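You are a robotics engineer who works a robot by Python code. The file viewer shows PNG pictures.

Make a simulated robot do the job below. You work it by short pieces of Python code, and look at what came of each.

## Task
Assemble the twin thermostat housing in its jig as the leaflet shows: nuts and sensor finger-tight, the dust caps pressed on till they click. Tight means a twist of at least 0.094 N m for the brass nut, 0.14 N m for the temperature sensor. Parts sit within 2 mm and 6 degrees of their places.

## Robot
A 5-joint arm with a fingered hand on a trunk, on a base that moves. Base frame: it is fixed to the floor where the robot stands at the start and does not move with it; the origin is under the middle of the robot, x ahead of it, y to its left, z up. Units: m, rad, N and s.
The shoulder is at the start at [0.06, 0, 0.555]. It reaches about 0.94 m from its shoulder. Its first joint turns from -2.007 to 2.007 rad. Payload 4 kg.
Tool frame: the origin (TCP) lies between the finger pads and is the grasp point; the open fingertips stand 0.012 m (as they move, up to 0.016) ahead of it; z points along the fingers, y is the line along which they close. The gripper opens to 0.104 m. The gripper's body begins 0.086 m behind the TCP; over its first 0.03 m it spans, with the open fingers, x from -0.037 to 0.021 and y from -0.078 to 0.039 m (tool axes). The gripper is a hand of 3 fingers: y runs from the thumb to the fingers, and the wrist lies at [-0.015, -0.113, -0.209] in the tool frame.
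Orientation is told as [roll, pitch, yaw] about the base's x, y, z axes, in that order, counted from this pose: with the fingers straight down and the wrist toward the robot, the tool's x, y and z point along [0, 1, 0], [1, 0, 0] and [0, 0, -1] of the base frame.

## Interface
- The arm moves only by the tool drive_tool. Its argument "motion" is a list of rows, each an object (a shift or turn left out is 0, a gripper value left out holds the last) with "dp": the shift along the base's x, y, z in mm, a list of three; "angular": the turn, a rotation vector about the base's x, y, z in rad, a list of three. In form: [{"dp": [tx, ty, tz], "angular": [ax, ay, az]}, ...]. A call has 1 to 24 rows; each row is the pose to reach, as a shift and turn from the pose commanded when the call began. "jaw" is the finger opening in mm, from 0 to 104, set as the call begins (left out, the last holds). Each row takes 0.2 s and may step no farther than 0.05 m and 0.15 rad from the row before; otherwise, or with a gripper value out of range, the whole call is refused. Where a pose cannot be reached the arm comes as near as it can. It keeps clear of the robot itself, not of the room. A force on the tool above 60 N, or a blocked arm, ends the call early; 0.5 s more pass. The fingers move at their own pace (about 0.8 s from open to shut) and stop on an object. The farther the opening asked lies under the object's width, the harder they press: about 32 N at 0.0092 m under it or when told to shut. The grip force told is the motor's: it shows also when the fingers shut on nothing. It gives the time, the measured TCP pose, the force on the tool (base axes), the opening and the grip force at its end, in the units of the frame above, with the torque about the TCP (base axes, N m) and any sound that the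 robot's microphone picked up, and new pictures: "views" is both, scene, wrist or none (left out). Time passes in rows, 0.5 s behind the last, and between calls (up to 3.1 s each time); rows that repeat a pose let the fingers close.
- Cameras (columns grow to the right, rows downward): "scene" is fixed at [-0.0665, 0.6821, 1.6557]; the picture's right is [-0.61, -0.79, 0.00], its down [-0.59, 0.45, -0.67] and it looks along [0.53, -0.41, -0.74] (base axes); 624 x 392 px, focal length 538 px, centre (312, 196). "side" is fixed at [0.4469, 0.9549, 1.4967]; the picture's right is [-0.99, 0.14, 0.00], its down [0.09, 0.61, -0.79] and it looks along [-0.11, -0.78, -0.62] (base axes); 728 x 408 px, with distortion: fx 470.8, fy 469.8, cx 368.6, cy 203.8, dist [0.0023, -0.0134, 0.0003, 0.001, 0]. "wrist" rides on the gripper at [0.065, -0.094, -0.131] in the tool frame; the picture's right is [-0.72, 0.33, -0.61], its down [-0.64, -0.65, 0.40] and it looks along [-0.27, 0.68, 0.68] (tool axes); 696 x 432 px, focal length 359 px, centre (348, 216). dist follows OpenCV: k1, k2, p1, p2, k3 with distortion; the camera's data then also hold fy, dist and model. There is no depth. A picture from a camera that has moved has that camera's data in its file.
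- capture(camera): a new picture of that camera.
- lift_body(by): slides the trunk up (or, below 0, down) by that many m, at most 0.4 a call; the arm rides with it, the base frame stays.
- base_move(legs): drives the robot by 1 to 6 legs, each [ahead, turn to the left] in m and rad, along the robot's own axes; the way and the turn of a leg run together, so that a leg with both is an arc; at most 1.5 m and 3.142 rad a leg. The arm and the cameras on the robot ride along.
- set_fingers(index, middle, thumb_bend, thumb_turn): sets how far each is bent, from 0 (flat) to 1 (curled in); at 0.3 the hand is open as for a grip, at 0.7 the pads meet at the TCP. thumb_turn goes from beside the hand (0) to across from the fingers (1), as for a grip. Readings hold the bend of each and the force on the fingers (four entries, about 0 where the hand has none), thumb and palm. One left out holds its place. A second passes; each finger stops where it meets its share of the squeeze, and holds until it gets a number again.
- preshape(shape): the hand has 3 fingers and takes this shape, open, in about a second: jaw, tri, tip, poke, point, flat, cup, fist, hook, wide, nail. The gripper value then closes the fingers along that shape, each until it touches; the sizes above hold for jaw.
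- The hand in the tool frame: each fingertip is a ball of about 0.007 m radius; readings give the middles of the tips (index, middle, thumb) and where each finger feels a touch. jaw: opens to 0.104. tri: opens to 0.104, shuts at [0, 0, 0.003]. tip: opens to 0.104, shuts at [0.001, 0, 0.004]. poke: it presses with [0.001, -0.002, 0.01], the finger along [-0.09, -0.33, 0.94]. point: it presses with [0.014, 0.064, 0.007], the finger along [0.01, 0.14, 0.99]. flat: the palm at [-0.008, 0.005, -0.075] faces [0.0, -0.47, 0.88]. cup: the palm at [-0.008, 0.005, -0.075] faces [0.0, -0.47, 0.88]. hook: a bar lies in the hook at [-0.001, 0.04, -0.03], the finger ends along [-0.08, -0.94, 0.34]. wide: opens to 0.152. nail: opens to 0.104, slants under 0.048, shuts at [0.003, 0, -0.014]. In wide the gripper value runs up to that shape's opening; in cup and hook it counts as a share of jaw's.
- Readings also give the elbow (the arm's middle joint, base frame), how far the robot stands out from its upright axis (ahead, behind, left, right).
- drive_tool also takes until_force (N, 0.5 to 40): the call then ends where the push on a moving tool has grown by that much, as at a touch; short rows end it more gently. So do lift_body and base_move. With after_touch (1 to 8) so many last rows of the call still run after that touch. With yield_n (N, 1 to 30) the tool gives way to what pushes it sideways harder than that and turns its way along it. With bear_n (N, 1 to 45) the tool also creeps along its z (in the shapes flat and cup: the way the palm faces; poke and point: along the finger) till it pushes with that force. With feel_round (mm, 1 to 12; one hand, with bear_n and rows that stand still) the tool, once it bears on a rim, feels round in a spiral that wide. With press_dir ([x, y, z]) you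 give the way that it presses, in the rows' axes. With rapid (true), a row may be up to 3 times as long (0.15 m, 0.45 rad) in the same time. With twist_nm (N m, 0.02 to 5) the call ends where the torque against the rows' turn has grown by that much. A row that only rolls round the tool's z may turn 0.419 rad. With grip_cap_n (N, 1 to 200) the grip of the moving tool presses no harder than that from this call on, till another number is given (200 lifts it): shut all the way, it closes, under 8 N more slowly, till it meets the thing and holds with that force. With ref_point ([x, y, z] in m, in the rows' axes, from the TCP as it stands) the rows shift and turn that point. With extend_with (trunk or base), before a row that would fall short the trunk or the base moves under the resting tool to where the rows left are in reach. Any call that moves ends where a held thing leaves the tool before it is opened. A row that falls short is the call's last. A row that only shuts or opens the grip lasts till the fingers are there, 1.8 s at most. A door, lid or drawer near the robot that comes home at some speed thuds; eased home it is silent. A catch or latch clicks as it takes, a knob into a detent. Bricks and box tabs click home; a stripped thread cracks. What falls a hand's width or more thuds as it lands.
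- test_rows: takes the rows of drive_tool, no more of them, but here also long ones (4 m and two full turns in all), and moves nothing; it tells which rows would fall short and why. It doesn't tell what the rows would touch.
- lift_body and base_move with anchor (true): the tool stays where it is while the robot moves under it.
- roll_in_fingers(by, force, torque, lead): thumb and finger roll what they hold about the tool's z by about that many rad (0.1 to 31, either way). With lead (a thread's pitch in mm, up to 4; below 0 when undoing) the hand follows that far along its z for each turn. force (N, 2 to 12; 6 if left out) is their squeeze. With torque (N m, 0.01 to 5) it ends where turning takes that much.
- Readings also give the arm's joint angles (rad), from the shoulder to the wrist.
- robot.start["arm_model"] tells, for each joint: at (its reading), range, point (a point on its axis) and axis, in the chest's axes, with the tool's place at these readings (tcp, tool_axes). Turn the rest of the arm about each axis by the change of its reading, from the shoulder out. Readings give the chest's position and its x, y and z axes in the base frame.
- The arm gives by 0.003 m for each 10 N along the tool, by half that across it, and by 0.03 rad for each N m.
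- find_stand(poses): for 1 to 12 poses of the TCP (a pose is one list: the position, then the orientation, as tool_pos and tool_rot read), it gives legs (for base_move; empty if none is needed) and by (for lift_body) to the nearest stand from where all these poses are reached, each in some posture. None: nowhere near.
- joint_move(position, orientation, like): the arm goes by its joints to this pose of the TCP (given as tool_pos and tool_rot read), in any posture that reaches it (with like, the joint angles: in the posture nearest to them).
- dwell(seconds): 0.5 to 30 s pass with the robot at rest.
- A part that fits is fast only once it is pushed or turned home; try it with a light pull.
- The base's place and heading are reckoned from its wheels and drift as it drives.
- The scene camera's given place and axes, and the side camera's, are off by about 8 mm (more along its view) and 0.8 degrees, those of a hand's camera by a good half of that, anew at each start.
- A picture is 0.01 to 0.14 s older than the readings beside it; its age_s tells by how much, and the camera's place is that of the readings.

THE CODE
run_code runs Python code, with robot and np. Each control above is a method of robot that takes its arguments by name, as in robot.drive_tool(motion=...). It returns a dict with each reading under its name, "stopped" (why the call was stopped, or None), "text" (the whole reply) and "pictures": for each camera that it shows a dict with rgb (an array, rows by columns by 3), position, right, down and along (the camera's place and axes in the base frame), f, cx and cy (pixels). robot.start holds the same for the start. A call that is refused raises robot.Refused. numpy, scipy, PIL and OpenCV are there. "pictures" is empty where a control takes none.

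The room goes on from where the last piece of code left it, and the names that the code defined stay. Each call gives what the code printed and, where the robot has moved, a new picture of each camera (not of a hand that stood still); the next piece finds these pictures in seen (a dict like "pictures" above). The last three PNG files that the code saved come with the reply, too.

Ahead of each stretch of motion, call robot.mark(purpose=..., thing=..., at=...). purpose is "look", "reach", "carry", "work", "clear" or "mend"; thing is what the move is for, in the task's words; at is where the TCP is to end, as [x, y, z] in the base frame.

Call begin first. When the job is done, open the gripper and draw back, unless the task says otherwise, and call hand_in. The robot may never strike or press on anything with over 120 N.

Request:
begin()

```text
The code runs in /workdir/runs/start0.
clock: 0.0
tool_pos: [0.1363, 0.2805, 1.2118]
tool_rot: [0.167, -0.993, 1.113]
contact_force: [0.3, 0.5, 0.2]
ft_torque: [0.01, 0.01, -0.01]
finger_gap: 0.1035
grasp_force: 0.0
shape: jaw
bend: [0.3, 0.3, 0.3, 0.97]
finger forces: [0.1, 0.1, 0.1, 0.0, 0.0, 0.0]
fingertips: [[0.0054, 0.0571, 0.0035], [-0.011, 0.0592, 0.0045], [0.0, -0.0588, 0.0024]]
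joint angles: [-1.244, -0.293, 0.0, 0.728, 0.0, 1.065, 0.091]
elbow: [0.0401, -0.0604, 0.8923]
trunk travel left (down, up): [-0.068, 0.922]
robot x, y, heading: [-0.0007, 0.0034, -0.001]
stands out: [0.286, 0.286, 0.326, 0.326]
chest position: [0.0004, -0.0002, 0.5543]
chest axes: [[1.0, 0.0, 0.0], [0.0, 1.0, -0.0001], [0.0, 0.0001, 1.0]]
at 0 s; pictures: scene, wrist, side
```

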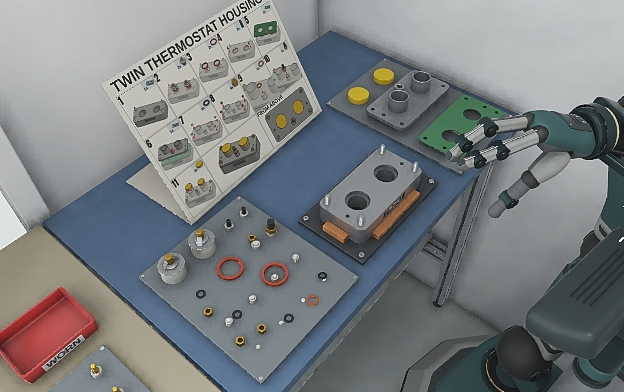

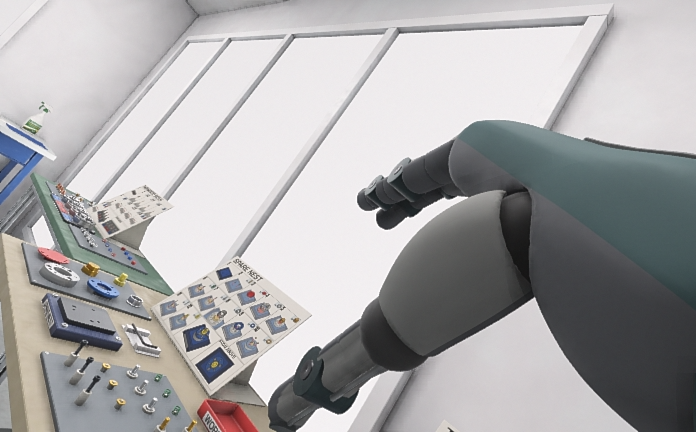

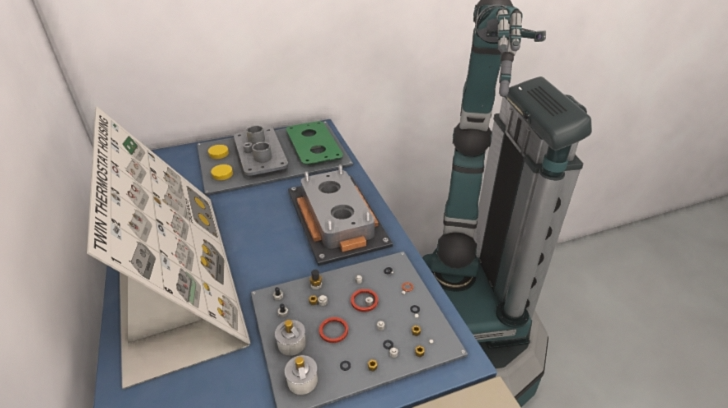

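```python
import numpy as np, cv2
from PIL import Image
print(robot.start.keys())
print({k:v for k,v in robot.start.items() if k not in('pictures','text')})
for k,p in robot.start['pictures'].items():
    print(k,{a:b for a,b in p.items() if a!='rgb'}, p['rgb'].shape)
def crop(p,box,s=4,name='c.png'):
    im=p['rgb'] if isinstance(p,dict) else p
    x0,y0,x1,y1=box
    c=cv2.resize(np.ascontiguousarray(im[y0:y1,x0:x1]),None,fx=s,fy=s,interpolation=cv2.INTER_CUBIC)
    Image.fromarray(c).save(name); return c
S=robot.start['pictures']
crop(S['scene'],(90,0,330,230),5,'a.png')
crop(S['scene'],(130,180,370,390),5,'b.png')
crop(S['scene'],(280,40,520,280),5,'c.png')
```

```text
dict_keys(['stopped', 'text', 'clock', 'tool_pos', 'tool_rot', 'contact_force', 'ft_torque', 'finger_gap', 'grasp_force', 'shape', 'bend', 'finger forces', 'fingertips', 'joint angles', 'elbow', 'trunk travel left (down, up)', 'robot x, y, heading', 'stands out', 'chest position', 'chest axes', 'pictures', 'arm_model'])
{'stopped': None, 'clock': 0.0, 'tool_pos': [0.1363, 0.2805, 1.2118], 'tool_rot': [0.167, -0.993, 1.113], 'contact_force': [0.3, 0.5, 0.2], 'ft_torque': [0.01, 0.01, -0.01], 'finger_gap': 0.1035, 'grasp_force': 0.0, 'shape': 'jaw', 'bend': [0.3, 0.3, 0.3, 0.97], 'finger forces': [0.1, 0.1, 0.1, 0.0, 0.0, 0.0], 'fingertips': [[0.0054, 0.0571, 0.0035], [-0.011, 0.0592, 0.0045], [0.0, -0.0588, 0.0024]], 'joint angles': [-1.244, -0.293, 0.0, 0.728, 0.0, 1.065, 0.091], 'elbow': [0.0401, -0.0604, 0.8923], 'trunk travel left (down, up)': [-0.068, 0.922], 'robot x, y, heading': [-0.0007, 0.0034, -0.001], 'stands out': [0.286, 0.286, 0.326, 0.326], 'chest position': [0.0004, -0.0002, 0.5543], 'chest axes': [[1.0, 0.0, 0.0], [0.0, 1.0, -0.0001], [0.0, 0.0001, 1.0]], 'arm_model': {'at': [-1.24407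, -0.29269, 0.0, 0.7271, -0.00017, 1.06413, 0.09111], 'range': [[-1.95477, 1.95477], [-0.31416, 2.70526], [0.0, 0.0], [0.03491, 2.56563], [0.0, 0.0], [-2.00713, 2.00713], [-3.00197, 3.00197]], 'point': [[0.06, 0.0, -0.0999], [0.06, 0.0, 0.0001], [0.0506, -0.0279, 0.0975], [0.0401, -0.0589, 0.3358], [0.0445, -0.0458, 0.4544], [0.0771, 0.0503, 0.6732], [0.0995, 0.1164, 0.6783]], 'axis': [[0.0, 0.0001, -1.0], [-0.9471, 0.321, 0.0], [0.0, 0.0, 0.0], [-0.9471, 0.321, 0.0], [0.0, 0.0, 0.0], [-0.9471, 0.321, 0.0], [0.3202, 0.9446, 0.0721]], 'slides': [False, False, False, False, False, False, False], 'tcp': [0.136, 0.2808, 0.6565], 'tool_axes': [[-0.9453, 0.3134, 0.0907], [0.2431, 0.4908, 0.8367], [0.2177, 0.8129, -0.5401]]}}
scene {'position': array([-0.0665,  0.6821,  1.6557]), 'right': array([-0.6118, -0.791 ,  0.    ]), 'down': array([-0.5874,  0.4543, -0.6698]), 'along': array([ 0.5298, -0.4098, -0.7425]), 'f': 538.5, 'cx': 312.0, 'cy': 196.0, 'age_s': 0.08} (392, 624, 3)
wrist {'position': array([0.0224, 0.1483, 1.2087]), 'right': array([ 0.625 , -0.5653,  0.5383]), 'down': array([ 0.5343, -0.193 , -0.823 ]), 'along': array([0.5692, 0.802 , 0.1815]), 'f': 359.0, 'cx': 348.0, 'cy': 216.0, 'age_s': 0.048} (432, 696, 3)
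side {'position': array([0.4469, 0.9549, 1.4967]), 'right': array([-0.9897,  0.143 ,  0.    ]), 'down': array([ 0.088 ,  0.6092, -0.7881]), 'along': array([-0.1127, -0.78  , -0.6155]), 'f': 470.8, 'cx': 368.6, 'cy': 203.8, 'fy': 469.8, 'dist': array([ 0.0023, -0.0134,  0.0003,  0.001 ,  0.    ]), 'model': 'radial', 'age_s': 0.097} (408, 728, 3)
at 0 s; pictures: a.png, b.png, c.png
```

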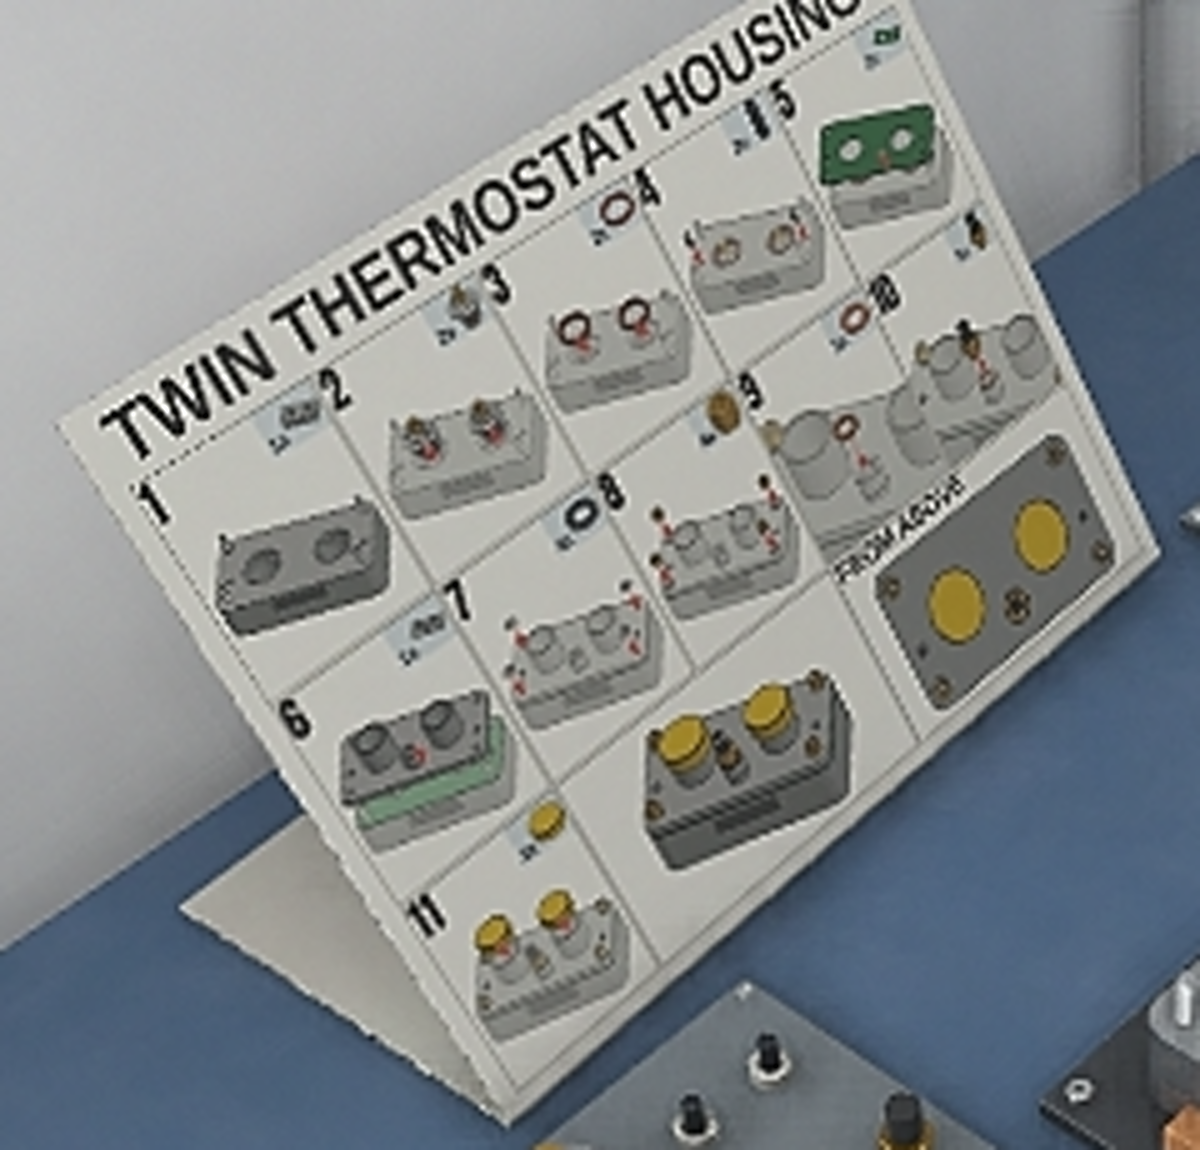

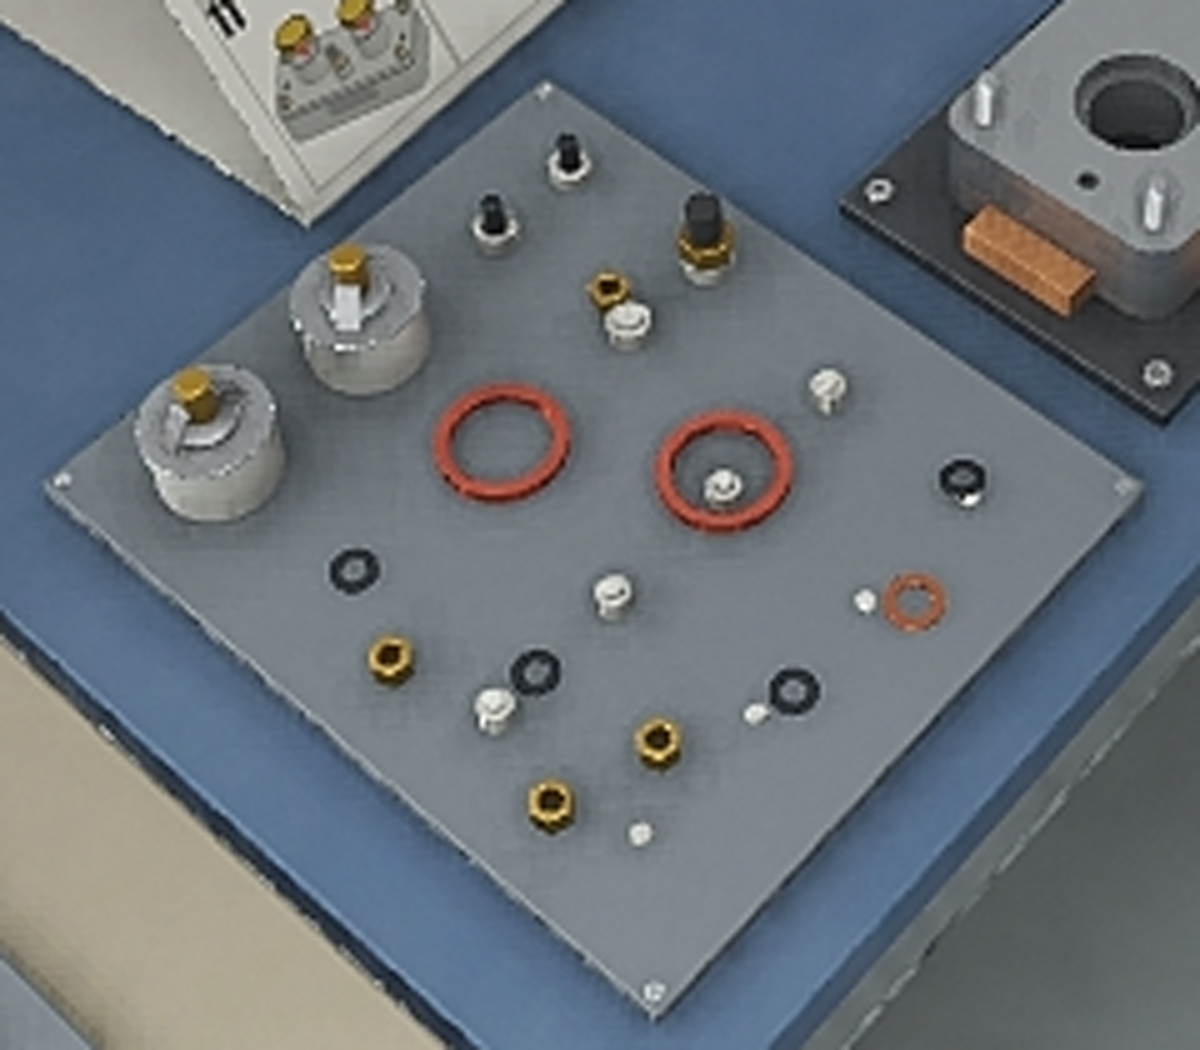

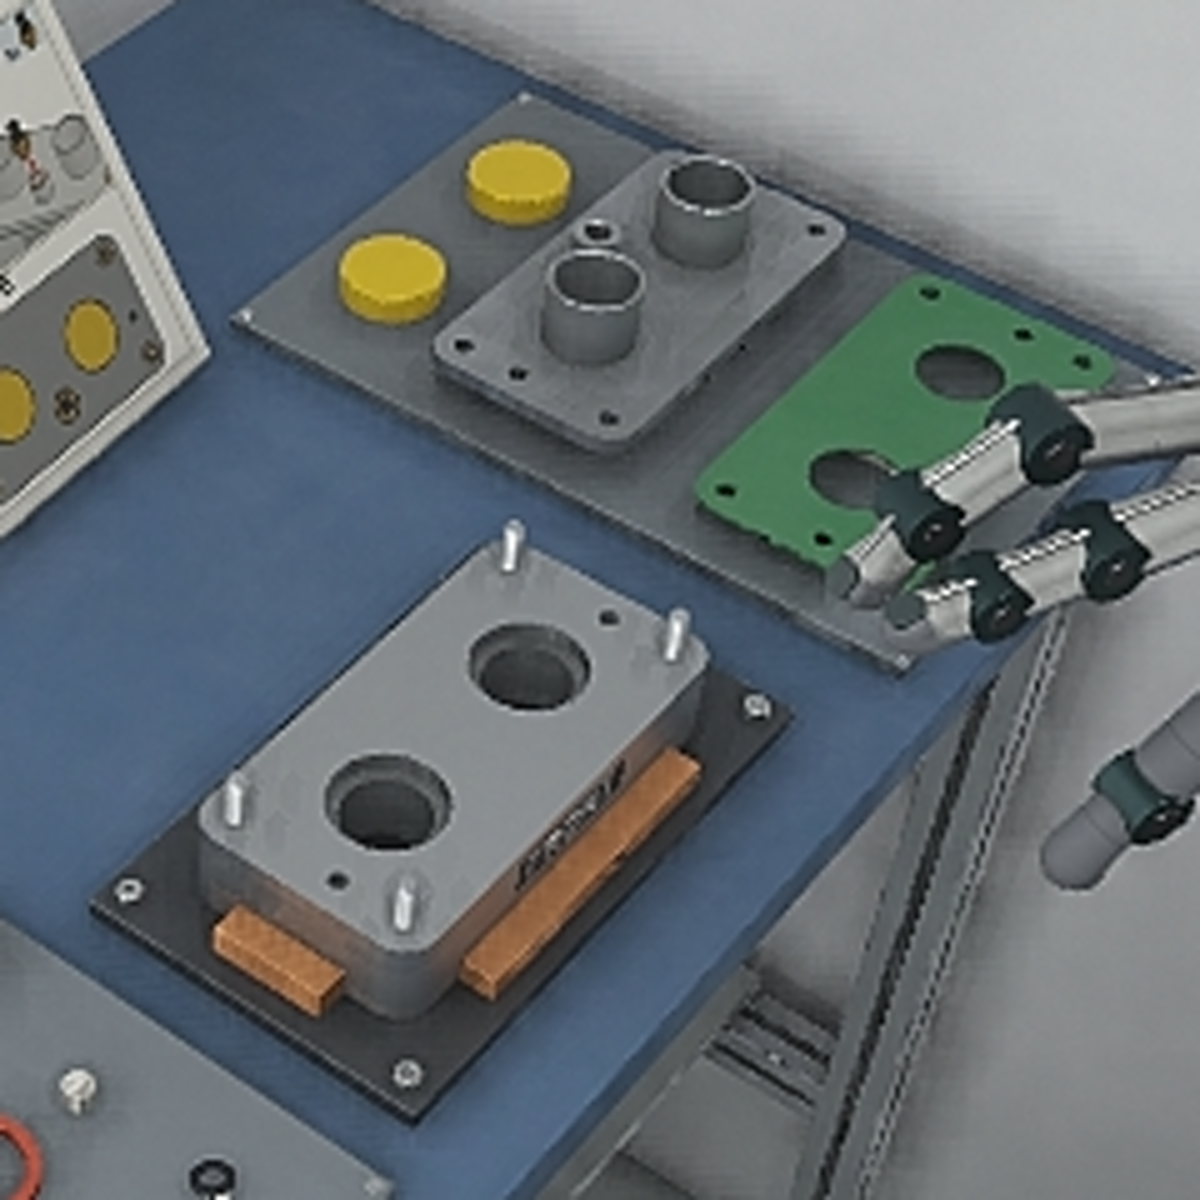

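```python
def avg(cam,n=8):
    ps=[robot.capture(camera=cam)['pictures'][cam] for i in range(n)]
    p=dict(ps[0]); p['f32']=np.mean([q['rgb'].astype(np.float32) for q in ps],0); p['rgb']=np.clip(p['f32']+0.5,0,255).astype(np.uint8); return p
import time
t=time.time()
SC0=avg('scene',12); SD0=avg('side',12)
print(time.time()-t)
# rectify leaflet
def warp(p,pts,W,H,name):
    M=cv2.getPerspectiveTransform(np.float32(pts),np.float32([[0,0],[W,0],[W,H],[0,H]]))
    c=cv2.warpPerspective(p['rgb'],M,(W,H),flags=cv2.INTER_LANCZOS4); Image.fromarray(c).save(name); return c
warp(SC0,[(100.5,84.5),(265,-10),(321.5,110),(191.5,224.5)],1600,1150,'a.png')
crop(SD0,(240,240,480,408),6,'b.png')
crop(SD0,(180,100,420,280),6,'c.png')
```

```text
13.026168823242188
at 0 s; pictures: a.png, b.png, c.png
```

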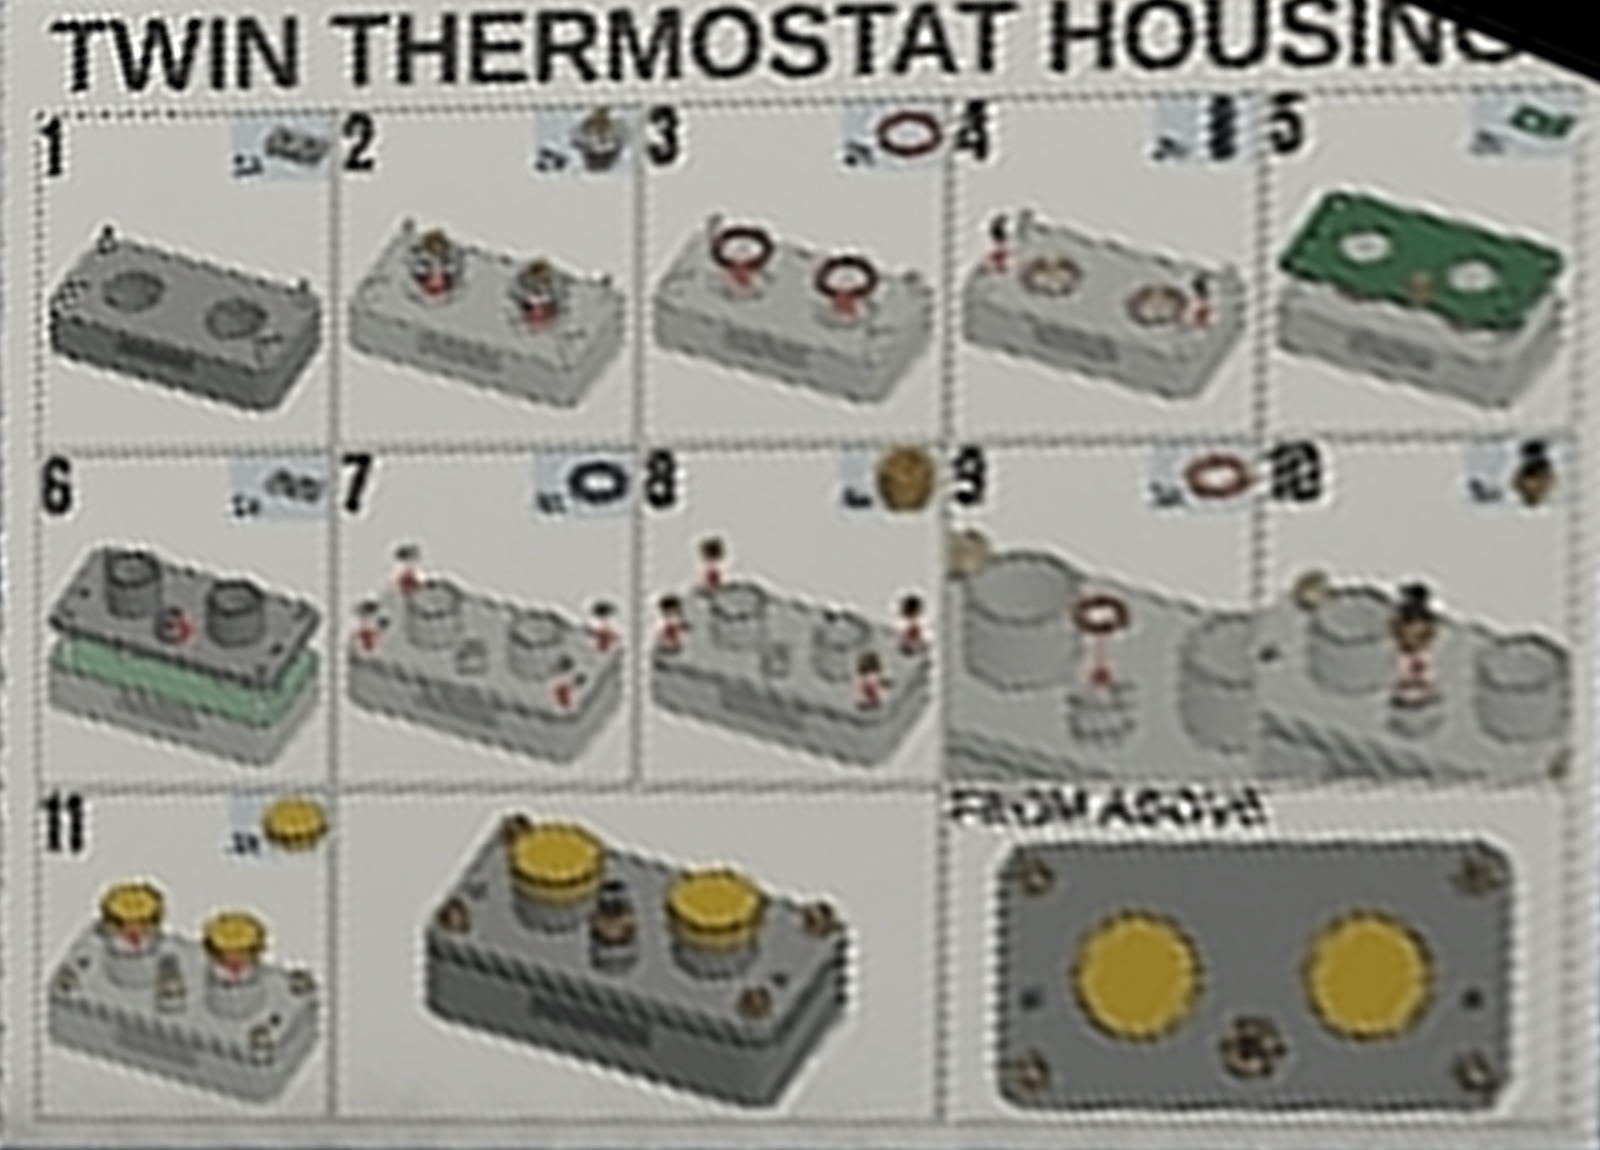

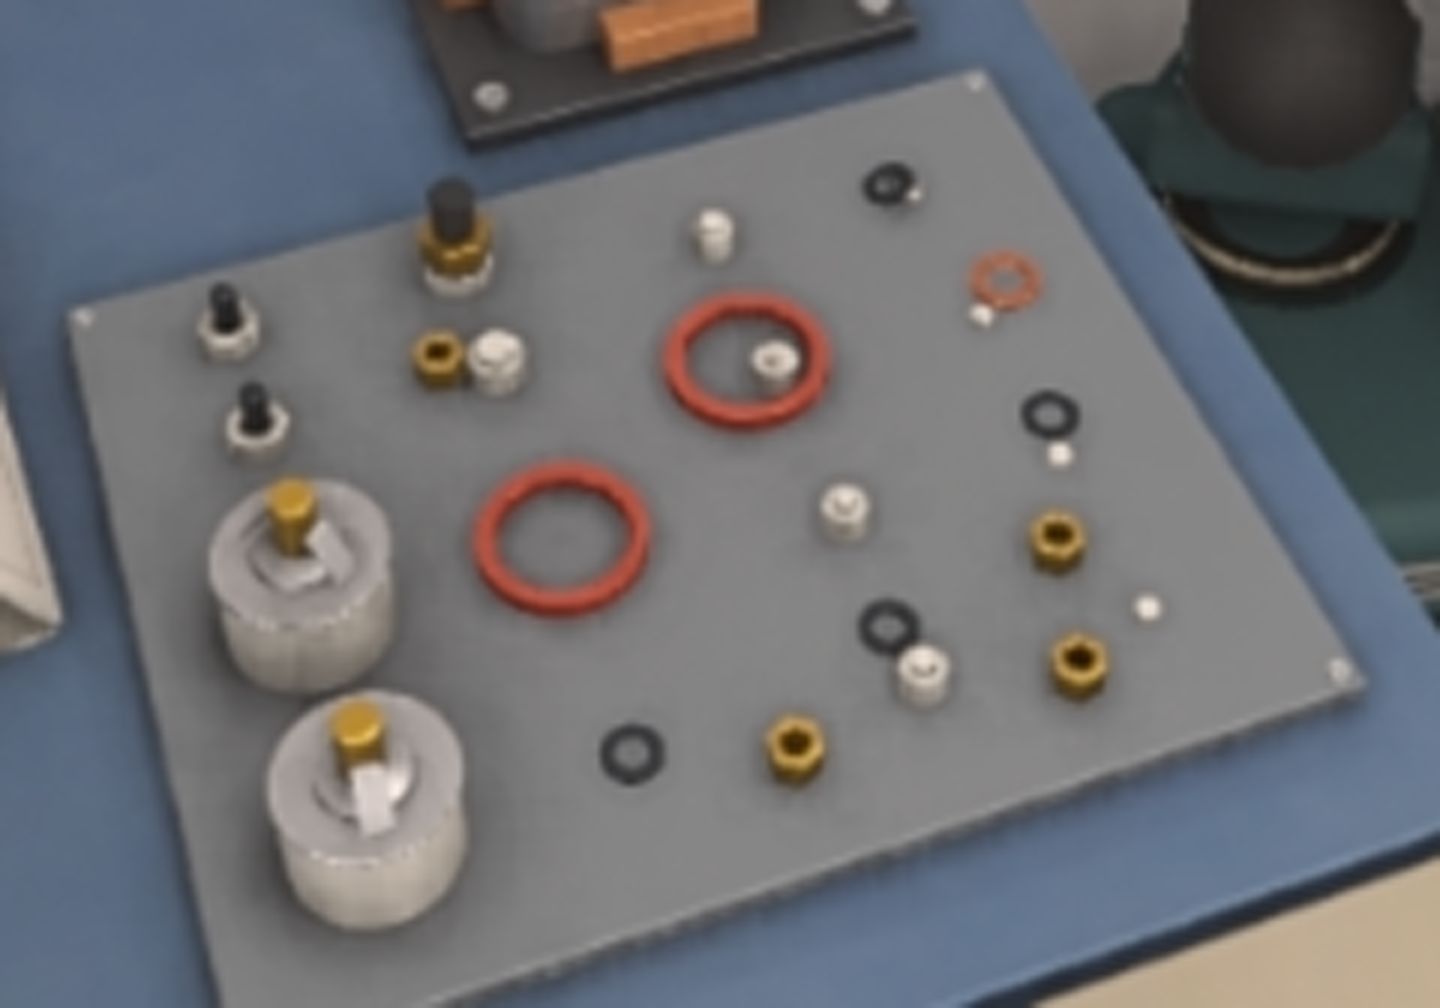

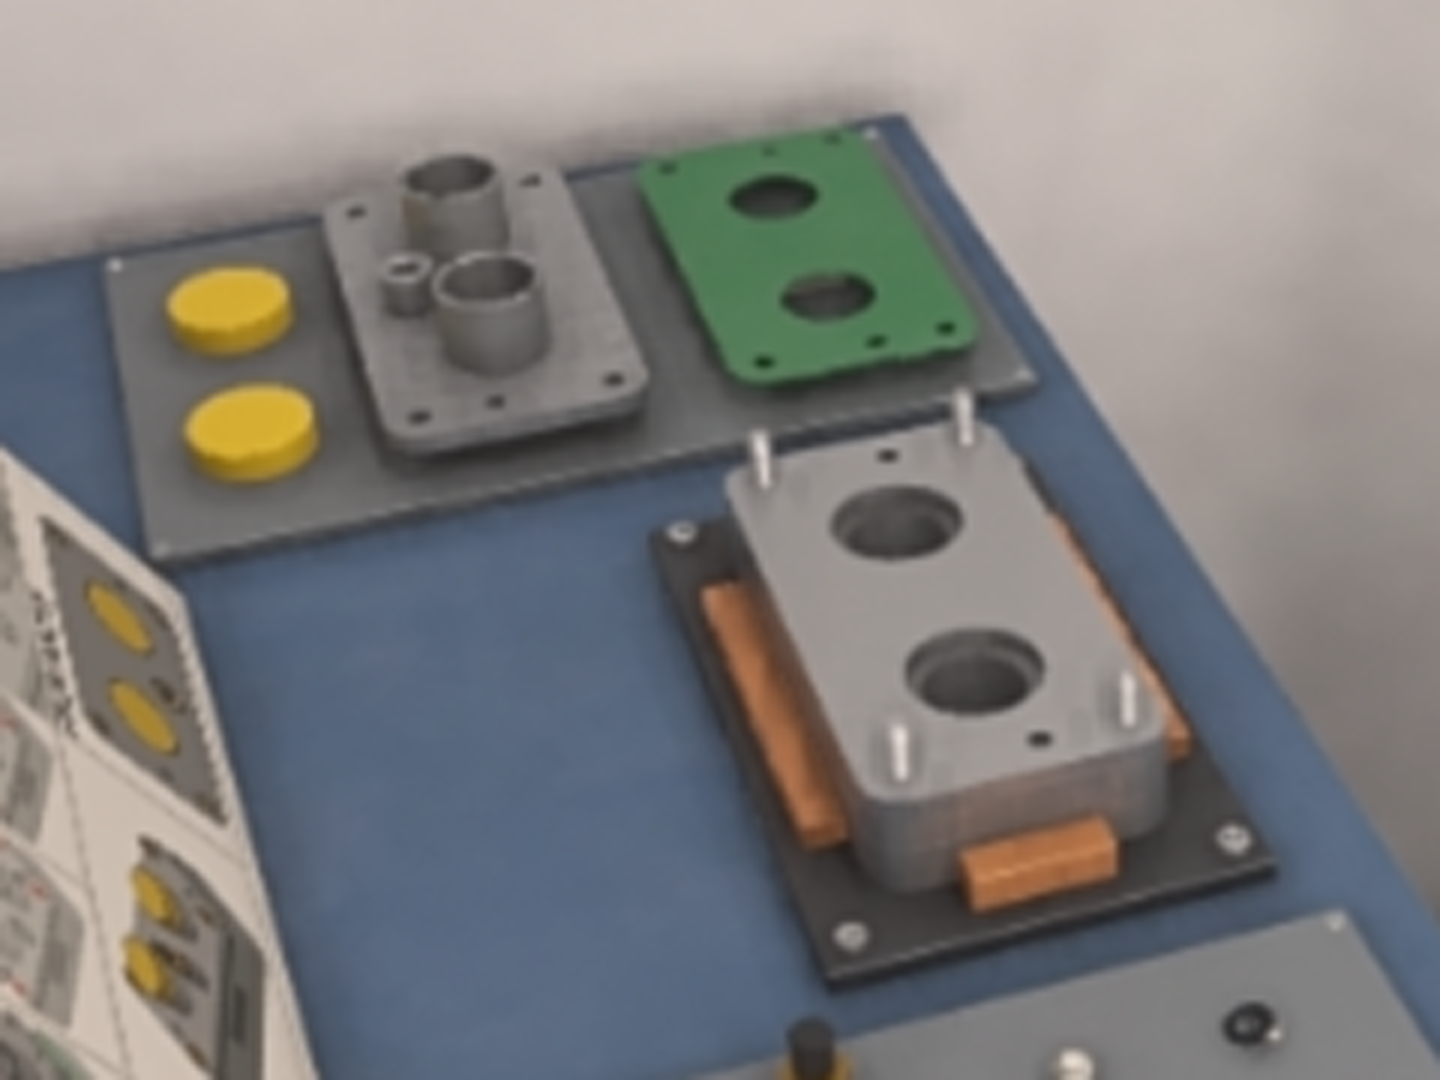

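```python
from scipy.spatial.transform import Rotation as Rot
from scipy.optimize import least_squares
np.set_printoptions(precision=4,suppress=True,linewidth=160)
def camR(p):
    R=np.array([p['right'],p['down'],p['along']],float); u,s,vt=np.linalg.svd(R); return u@vt
def proj(p,X):
    X=np.atleast_2d(X); c=(X-p['position'])@camR(p).T; x=c[:,0]/c[:,2]; y=c[:,1]/c[:,2]
    if 'dist' in p:
        k1,k2,p1,p2,k3=p['dist']; r2=x*x+y*y; g=1+k1*r2+k2*r2**2+k3*r2**3
        x,y=x*g+2*p1*x*y+p2*(r2+2*x*x), y*g+p1*(r2+2*y*y)+2*p2*x*y
    return np.stack([p['f']*x+p['cx'],p.get('fy',p['f'])*y+p['cy']],1)
def ray(p,uv):
    K=np.array([[p['f'],0,p['cx']],[0,p.get('fy',p['f']),p['cy']],[0,0,1.]])
    n=cv2.undistortPoints(np.array([[uv]],float),K,np.array(p.get('dist',np.zeros(5)),float))[0,0]
    d=camR(p).T@np.array([n[0],n[1],1]); return d/np.linalg.norm(d)
def onz(p,uv,z):
    d=ray(p,uv); return p['position']+d*(z-p['position'][2])/d[2]
def tri(obs):
    A=np.zeros((3,3));b=np.zeros(3)
    for p,uv in obs:
        d=ray(p,uv); M=np.eye(3)-np.outer(d,d); A+=M; b+=M@p['position']
    X=np.linalg.solve(A,b); return X,[proj(p,X)[0]-uv for p,uv in obs]
def uc(o,s): return lambda u,v:(o[0]+(u+.5)/s, o[1]+(v+.5)/s)   # pixel-corner convention
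sb=uc((130,180),5); scc=uc((280,40),5); db=uc((240,240),6); dc=uc((180,100),6)
P={'t1a':(sb(544,91),db(83,317)),'t1b':(sb(1125,487),db(975,83)),'t1c':(sb(655,992),db(1340,672)),
'th1top':(sb(347,258),db(292,494)),'th2top':(sb(193,382),db(357,718)),
'or1':(sb(502,441),db(562,538)),'or2':(sb(724,470),db(747,360)),
'dw1top':(sb(568,140),db(224,293)),'dw2top':(sb(492,202),db(253,391)),'senstop':(sb(703,205),db(451,193)),
'w1':(sb(354,570),db(632,754)),'w2':(sb(535,672),db(889,627)),'w3':(sb(794,691),db(1050,415)),'w4':(sb(962,478),db(888,185)),'cu':(sb(914,601),db(1005,281)),
'n1':(sb(391,655),db(795,741)),'n2':(sb(551,799),db(1079,657)),'n3':(sb(658,738),db(1057,533)),'n4':(sb(609,287),db(438,351)),
'studFL':(scc(233,780),dc(899,727)),'studNL':(scc(404,884),dc(1128,678)),'studFR':(scc(514,526),dc(759,436)),'studNR':(scc(679,615),dc(962,397)),
'dhL':(scc(338,880),dc(1040,739)),'dhR':(scc(609,618),dc(888,456)),'boreL':(scc(388,802),dc(975,671)),'boreR':(scc(530,667),dc(897,522)),
'jigFL':(scc(129,889),dc(851,936)),'jigNL':(scc(407,1073),dc(1233,838)),
'capL':(scc(392,267),dc(251,418)),'capR':(scc(519,172),dc(228,297)),
'covL':(scc(595,276),dc(486,279)),'covR':(scc(707,184),dc(451,176)),'covboss':(scc(597,232),dc(405,268)),
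'covFL':(scc(463,345),dc(419,416)),'covNL':(scc(608,418),dc(614,379)),'covdL':(scc(517,373),dc(495,401)),'covNR':(scc(816,230),dc(530,181)),
'gFL':(scc(725,490),dc(764,361)),'gdL':(scc(822,539),dc(876,342)),'gFR':(scc(930,292),dc(667,167)),'gdR':(scc(1022,334),dc(769,151)),'gNR':(scc(1082,361),dc(832,139)),'gR':(scc(960,371),dc(773,196)),
't2a':(scc(246,317),dc(159,549)),'t2b':(scc(524,98),dc(116,265)),'t2c':(scc(902,662),dc(1021,374)),'t2d':(scc(1153,381),dc(871,133))}
X0={}
for k,(a,b) in P.items():
    X,e=tri([(SC0,a),(SD0,b)]); X0[k]=X; print(k,X,np.round(e,1).ravel())
```

```text
t1a [0.5709 0.371  0.8678] [-0.7  3.9 -2.4 -3.6]
t1b [0.2929 0.3126 0.8688] [-1.   4.6 -2.5 -3.4]
t1c [0.2437 0.5417 0.8698] [-1.7  5.  -3.2 -3.9]
th1top [0.5054 0.4871 0.9202] [-0.9  3.8 -2.5 -3.6]
th2top [0.4911 0.5541 0.92  ] [-1.2  4.  -2.8 -4.1]
or1 [0.4387 0.4728 0.8722] [-1.2  4.3 -2.7 -3.9]
or2 [0.3811 0.419  0.8728] [-1.1  4.4 -2.7 -3.7]
dw1top [0.5277 0.3858 0.8882] [-0.8  4.2 -2.6 -3.9]
dw2top [0.5192 0.4243 0.889 ] [-0.9  4.1 -2.6 -3.8]
senstop [0.4609 0.3699 0.9027] [-0.9  4.3 -2.6 -3.7]
w1 [0.4268 0.5392 0.8696] [-1.4  4.3 -2.9 -4.1]
w2 [0.3564 0.5121 0.8706] [-1.4  4.5 -2.9 -3.9]
w3 [0.2992 0.4492 0.8703] [-1.3  4.6 -2.8 -3.6]
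w4 [0.3289 0.3557 0.8717] [-1.   4.5 -2.5 -3.5]
cu [0.3014 0.3982 0.8705] [-1.2  4.6 -2.7 -3.6]
n1 [0.3864 0.5472 0.8781] [-1.5  4.3 -2.9 -4. ]
n2 [0.3112 0.534  0.8791] [-1.6  4.6 -3.  -3.9]
n3 [0.3082 0.4957 0.8791] [-1.4  4.5 -2.9 -3.7]
n4 [0.4681 0.4079 0.878 ] [-0.9  4.  -2.5 -3.6]
studFL [0.426  0.2695 0.9315] [-0.7  4.5 -2.4 -3.6]
studNL [0.3517 0.2532 0.9305] [-0.9  5.2 -2.7 -3.9]
studFR [0.463  0.0977 0.9306] [-0.6  4.5 -2.2 -3.5]
studNR [0.3883 0.0817 0.9299] [-0.7  4.7 -2.2 -3.4]
dhL [0.3804 0.2574 0.9104] [-0.8  4.3 -2.3 -3.4]
dhR [0.4168 0.0874 0.91  ] [-0.6  4.4 -2.1 -3.3]
boreL [0.3976 0.2186 0.91  ] [-0.7  4.4 -2.3 -3.4]
boreR [0.4167 0.1296 0.9097] [-0.6  4.2 -2.1 -3.2]
jigFL [0.4467 0.3015 0.8742] [-0.8  4.3 -2.5 -3.6]
jigNL [0.3194 0.275  0.8749] [-0.9  4.3 -2.3 -3.2]
capL [ 0.6621 -0.0165  0.8826] [-0.3  4.2 -2.2 -3.5]
capR [ 0.6816 -0.1147  0.8812] [-0.3  4.2 -2.2 -3.5]
covL [ 0.5669 -0.0482  0.9196] [-0.4  4.6 -2.2 -3.6]
covR [ 0.5845 -0.1355  0.9198] [-0.4  4.5 -2.1 -3.5]
covboss [ 0.603  -0.0868  0.9048] [-0.4  4.4 -2.1 -3.5]
covFL [0.5951 0.0006 0.8882] [-0.4  4.2 -2.2 -3.4]
covNL [ 0.5197 -0.0156  0.8881] [-0.5  4.4 -2.1 -3.4]
covdL [ 0.5659 -0.0049  0.8887] [-0.4  4.2 -2.1 -3.3]
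covNR [ 0.557  -0.1861  0.8874] [-0.5  4.5 -2.  -3.4]
gFL [ 0.4599 -0.0271  0.8832] [-0.5  4.2 -2.  -3.2]
gdL [ 0.4141 -0.0377  0.882 ] [-0.6  4.5 -2.  -3.3]
gFR [ 0.4968 -0.1981  0.8829] [-0.5  4.4 -1.9 -3.3]
gdR [ 0.4508 -0.2072  0.8829] [-0.6  4.6 -1.9 -3.3]
gNR [ 0.4216 -0.213   0.8835] [-0.6  4.6 -1.9 -3.3]
gR [ 0.4508 -0.1656  0.8826] [-0.6  4.6 -2.  -3.4]
t2a [0.693  0.0447 0.8652] [-0.3  3.7 -2.1 -3.2]
t2b [ 0.7383 -0.1724  0.8683] [-0.3  4.4 -2.3 -3.6]
t2c [ 0.3551 -0.026   0.8663] [-0.5  3.6 -1.6 -2.6]
t2d [ 0.4025 -0.2445  0.8685] [-0.7  4.6 -1.9 -3.2]
at 0 s; pictures: none, as the robot has not moved
```

```python
for uv in [(560,242),(728,205),(640,224)]: print('wall/floor side',onz(SD0,uv,0))
for uv in [(440,305),(455,303),(500,325)]: print('scene floor',uv,onz(SC0,uv,0))
for uv in [(331,30),(516,116),(45,224),(225,391),(470,190),(300,372)]: print('bench',uv,onz(SC0,uv,0.862))
for uv in [(330,119),(497,373)]: print('bench side',uv,onz(SD0,uv,0.862))
AM=robot.start['arm_model']
JI=[0,1,3,5,6]
def FKc(q):  # q: 7 readings -> chest frame pose
    R=np.eye(3);t=np.zeros(3); pts=[]
    for i in JI:
        a=np.array(AM['axis'][i]);a/=np.linalg.norm(a);p=np.array(AM['point'][i])
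        pts.append(R@p+t)
        Ri=Rot.from_rotvec(a*(q[i]-AM['at'][i])).as_matrix()
        t=t+R@(p-Ri@p); R=R@Ri
    T=np.array(AM['tool_axes']).T; u,s,vt=np.linalg.svd(T); T=u@vt
    return R@np.array(AM['tcp'])+t, R@T, np.array(pts)
R0=np.array([[0,1,0],[1,0,0],[0,0,-1.]]).T
def rpy2R(r): return Rot.from_euler('xyz',r).as_matrix()@R0
def R2rpy(R): return Rot.from_matrix(R@R0.T).as_euler('xyz')
print(rpy2R(robot.start['tool_rot']).T)
print(FKc([0]*7))
print(FKc([0,0.5,0,1.2,0,0.796,0]))
crop(SC0,(380,80,624,392),4,'a.png');crop(SD0,(400,0,640,408),3,'b.png')
```

```text
wall/floor side [-0.6707 -0.5264  0.    ]
wall/floor side [-1.6591 -0.6676  0.    ]
wall/floor side [-1.118  -0.5931  0.    ]
scene floor (440, 305) [ 0.4341 -0.2717  0.    ]
scene floor (455, 303) [ 0.4074 -0.3193  0.    ]
scene floor (500, 325) [ 0.2553 -0.3761 -0.    ]
bench (331, 30) [ 0.9541 -0.1733  0.862 ]
bench (516, 116) [ 0.4091 -0.2769  0.862 ]
bench (45, 224) [0.753  0.6883 0.862 ]
bench (225, 391) [0.2686 0.5874 0.862 ]
bench (470, 190) [ 0.3188 -0.0164  0.862 ]
bench (300, 372) [0.2236 0.4809 0.862 ]
bench side (330, 119) [ 0.3833 -0.2545  0.862 ]
bench side (497, 373) [0.1994 0.5865 0.862 ]
[[-0.9461  0.3109  0.0908]
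 [ 0.2414  0.4899  0.8377]
 [ 0.216   0.8144 -0.5386]]
(array([0.0953, 0.0149, 0.9294]), array([[ 0.0001, -0.7986,  0.6019],
       [ 1.    ,  0.    , -0.0001],
       [ 0.    ,  0.6019,  0.7986]]), array([[ 0.06  ,  0.    , -0.0999],
       [ 0.06  , -0.    ,  0.0001],
       [ 0.0974, -0.0001,  0.3395],
       [ 0.06  , -0.0001,  0.694 ],
       [ 0.06  , -0.0001,  0.764 ]]))
(array([0.7254, 0.015 , 0.0621]), array([[ 0.    ,  1.    , -0.0003],
       [ 1.    , -0.    ,  0.0001],
       [ 0.0001, -0.0003, -1.    ]]), array([[ 0.06  ,  0.    , -0.0999],
       [ 0.06  , -0.    ,  0.0001],
       [ 0.2555, -0.0001,  0.28  ],
       [ 0.6119, -0.0001,  0.2714],
       [ 0.6541, -0.0001,  0.2155]]))
at 0 s; pictures: a.png, b.png
```

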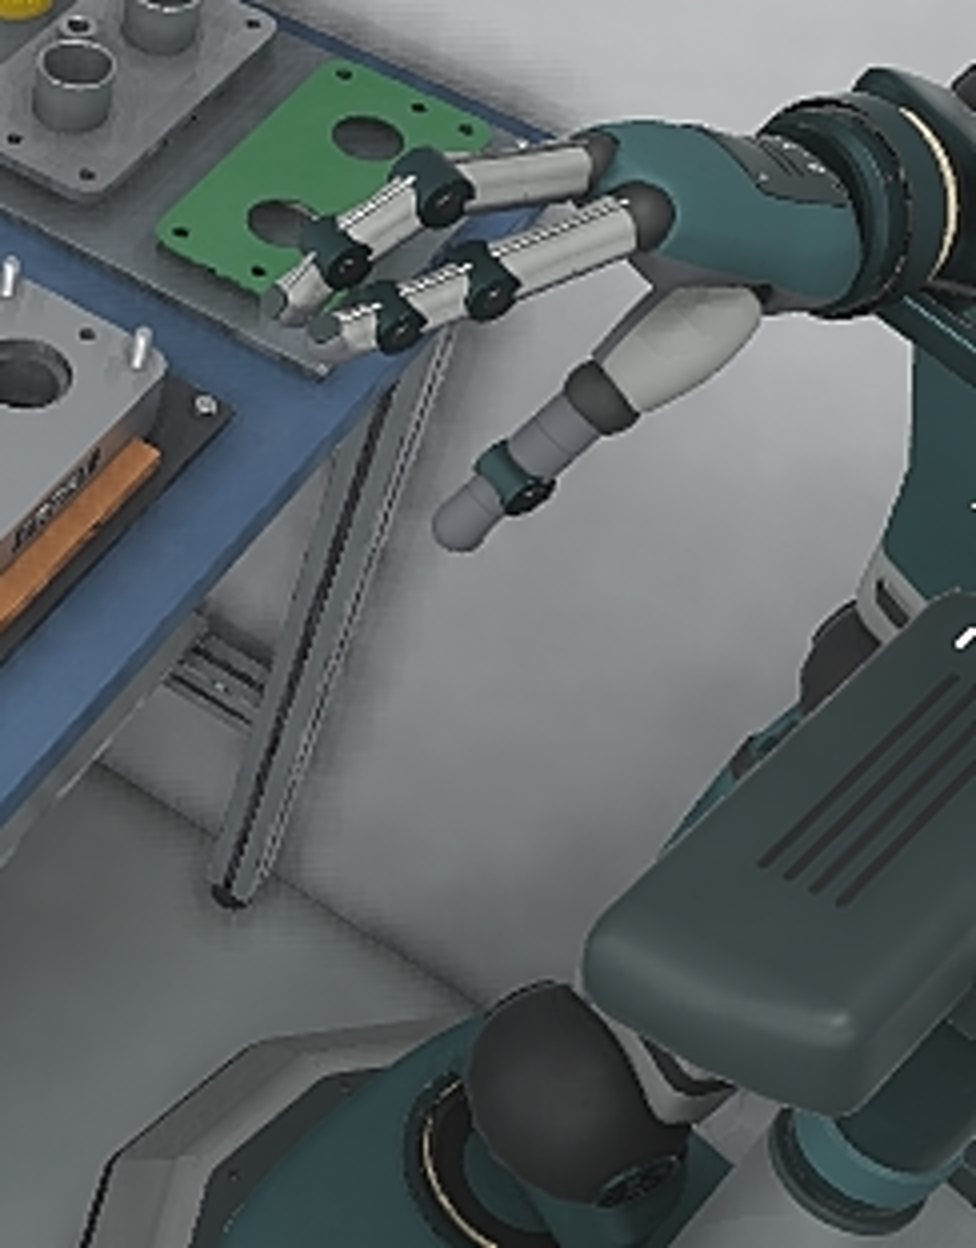

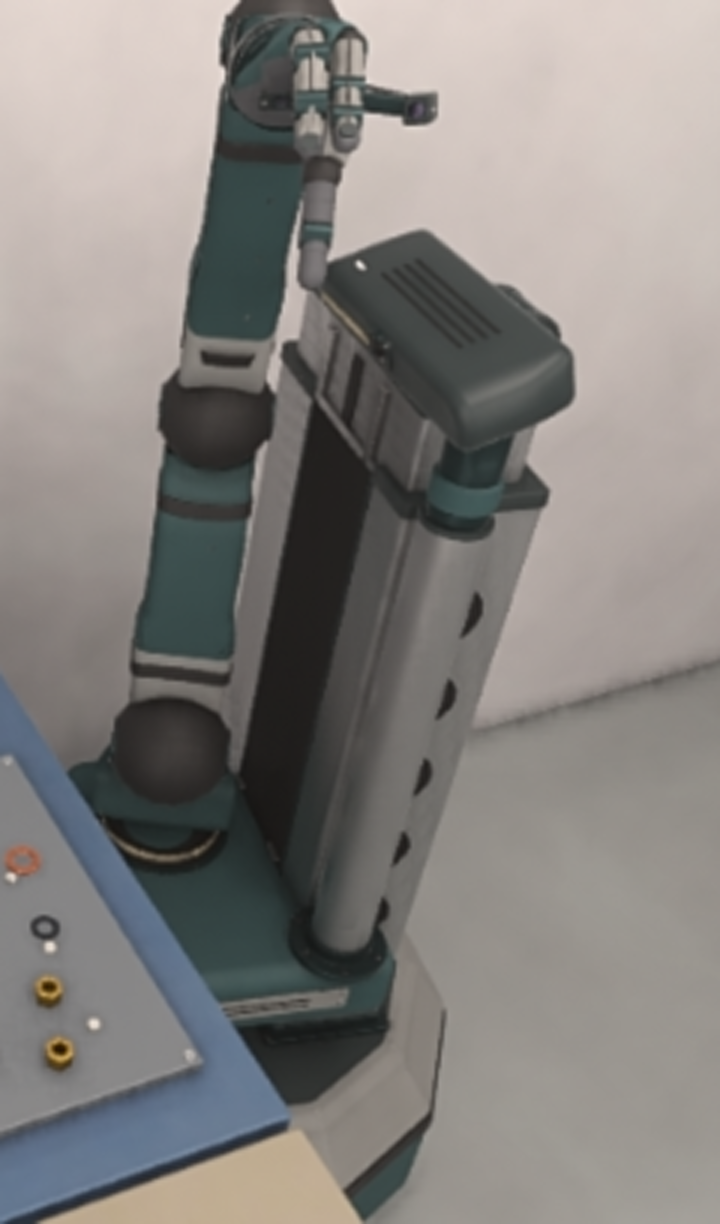

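```python
LO=np.array([AM['range'][i][0] for i in JI]);HI=np.array([AM['range'][i][1] for i in JI])
def q7(q): 
    o=np.zeros(7);o[JI]=q;return o
def chestT(r):
    R=np.array(r['chest axes']).T; u,s,vt=np.linalg.svd(R); return np.array(r['chest position']),u@vt
def FK(q,ch):
    p,R,pts=FKc(q7(q)); return ch[0]+ch[1]@p, ch[1]@R, ch[0]+pts@ch[1].T
def IKz(p,ch,z=(0,0,-1),q0=None):
    d=ch[1].T@(np.array(p)-ch[0])
    if q0 is None: q0=[-np.arctan2(d[1],d[0]-0.06),0.4,1.5,0.6,0]
    def f(q):
        P_,R,_=FK(q,ch); return np.r_[P_-p,0.2*(R[:,2]-np.array(z))]
    s=least_squares(f,np.clip(q0,LO+1e-3,HI-1e-3),bounds=(LO,HI),xtol=1e-12,ftol=1e-12); return s.x,np.linalg.norm(s.fun)
print(FK(np.array(robot.start['joint angles'])[JI],chestT(robot.start))[0])
for h in (0.955,1.05):
    ch=(np.array([0,0,h]),np.eye(3)); print('h',h)
    for k in ['th2top','or2','w4','studNR','studNL','gR','capR']:
        for dz in (0,0.12):
            q,e=IKz(X0[k]+[0,0,dz],ch); print(k,dz,q,round(e,4))
print(robot.find_stand(poses=[[0.4,0.2,0.93,0,0,0.5],[0.49,0.55,0.92,0,0,0.9]]))
```

```text
[0.1364 0.2807 1.2103]
h 0.955
th2top 0 [-0.8882  0.665   1.2081  0.6226 -0.0001] 0.0
th2top 0.12 [-0.8882  0.6492  0.8962  0.9503 -0.0001] 0.0
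or2 0 [-0.8885  0.235   2.0176  0.2432 -0.0001] 0.0
or2 0.12 [-0.8885  0.0927  1.8313  0.5718 -0.0001] 0.0
w4 0 [-0.89    0.0253  2.2892  0.1813 -0.0001] 0.0
w4 0.12 [-0.89   -0.1429  2.0897  0.5489 -0.0001] 0.0
studNR 0 [-0.2026 -0.3142  2.4251  0.4502 -0.0118] 0.0215
studNR 0.12 [-0.2061 -0.3142  2.0355  0.9301 -0.0331] 0.0421
studNL 0 [-0.6762 -0.255   2.3749  0.3759 -0.0001] 0.0
studNL 0.12 [-0.6774 -0.3142  2.0641  0.7794 -0.0062] 0.0094
gR 0 [ 0.4362 -0.0559  2.3415  0.21   -0.0001] 0.0
gR 0.12 [ 0.4362 -0.2158  2.1259  0.5856 -0.0001] 0.0
capR 0 [ 0.2061  0.492   1.6061  0.3976 -0.0001] 0.0
capR 0.12 [ 0.2061  0.3934  1.4055  0.6967 -0.0001] 0.0
h 1.05
th2top 0 [-0.8882  0.7604  1.3221  0.4132 -0.0001] 0.0
th2top 0.12 [-0.8882  0.6503  1.1617  0.6838 -0.0001] 0.0
or2 0 [-0.8885  0.4214  2.0818 -0.0075 -0.0001] 0.0
or2 0.12 [-0.8885  0.1963  1.9883  0.3112 -0.0001] 0.0
w4 0 [-0.89    0.256   2.3605 -0.1207 -0.0001] 0.0
w4 0.12 [-0.89   -0.0215  2.2571  0.2602 -0.0001] 0.0
studNR 0 [-0.2022 -0.1494  2.5656  0.1472 -0.0137] 0.0177
studNR 0.12 [-0.2038 -0.3142  2.3416  0.5628 -0.0179] 0.0289
studNL 0 [-0.6762 -0.0525  2.5102  0.0381 -0.0001] 0.0
studNL 0.12 [-0.6762 -0.2891  2.327   0.4579 -0.0001] 0.0
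gR 0 [ 0.4362  0.1789  2.4257 -0.109  -0.0001] 0.0
gR 0.12 [ 0.4362 -0.1018  2.3058  0.2917 -0.0001] 0.0
capR 0 [ 0.2061  0.6337  1.6754  0.1865 -0.0001] 0.0
capR 0.12 [ 0.2061  0.4634  1.5752  0.457  -0.0001] 0.0
{'stopped': None, 'text': 'legs: []\nby: 0.5', 'legs': [], 'by': 0.5, 'pictures': {}}
at 0 s; pictures: scene, wrist, side
```

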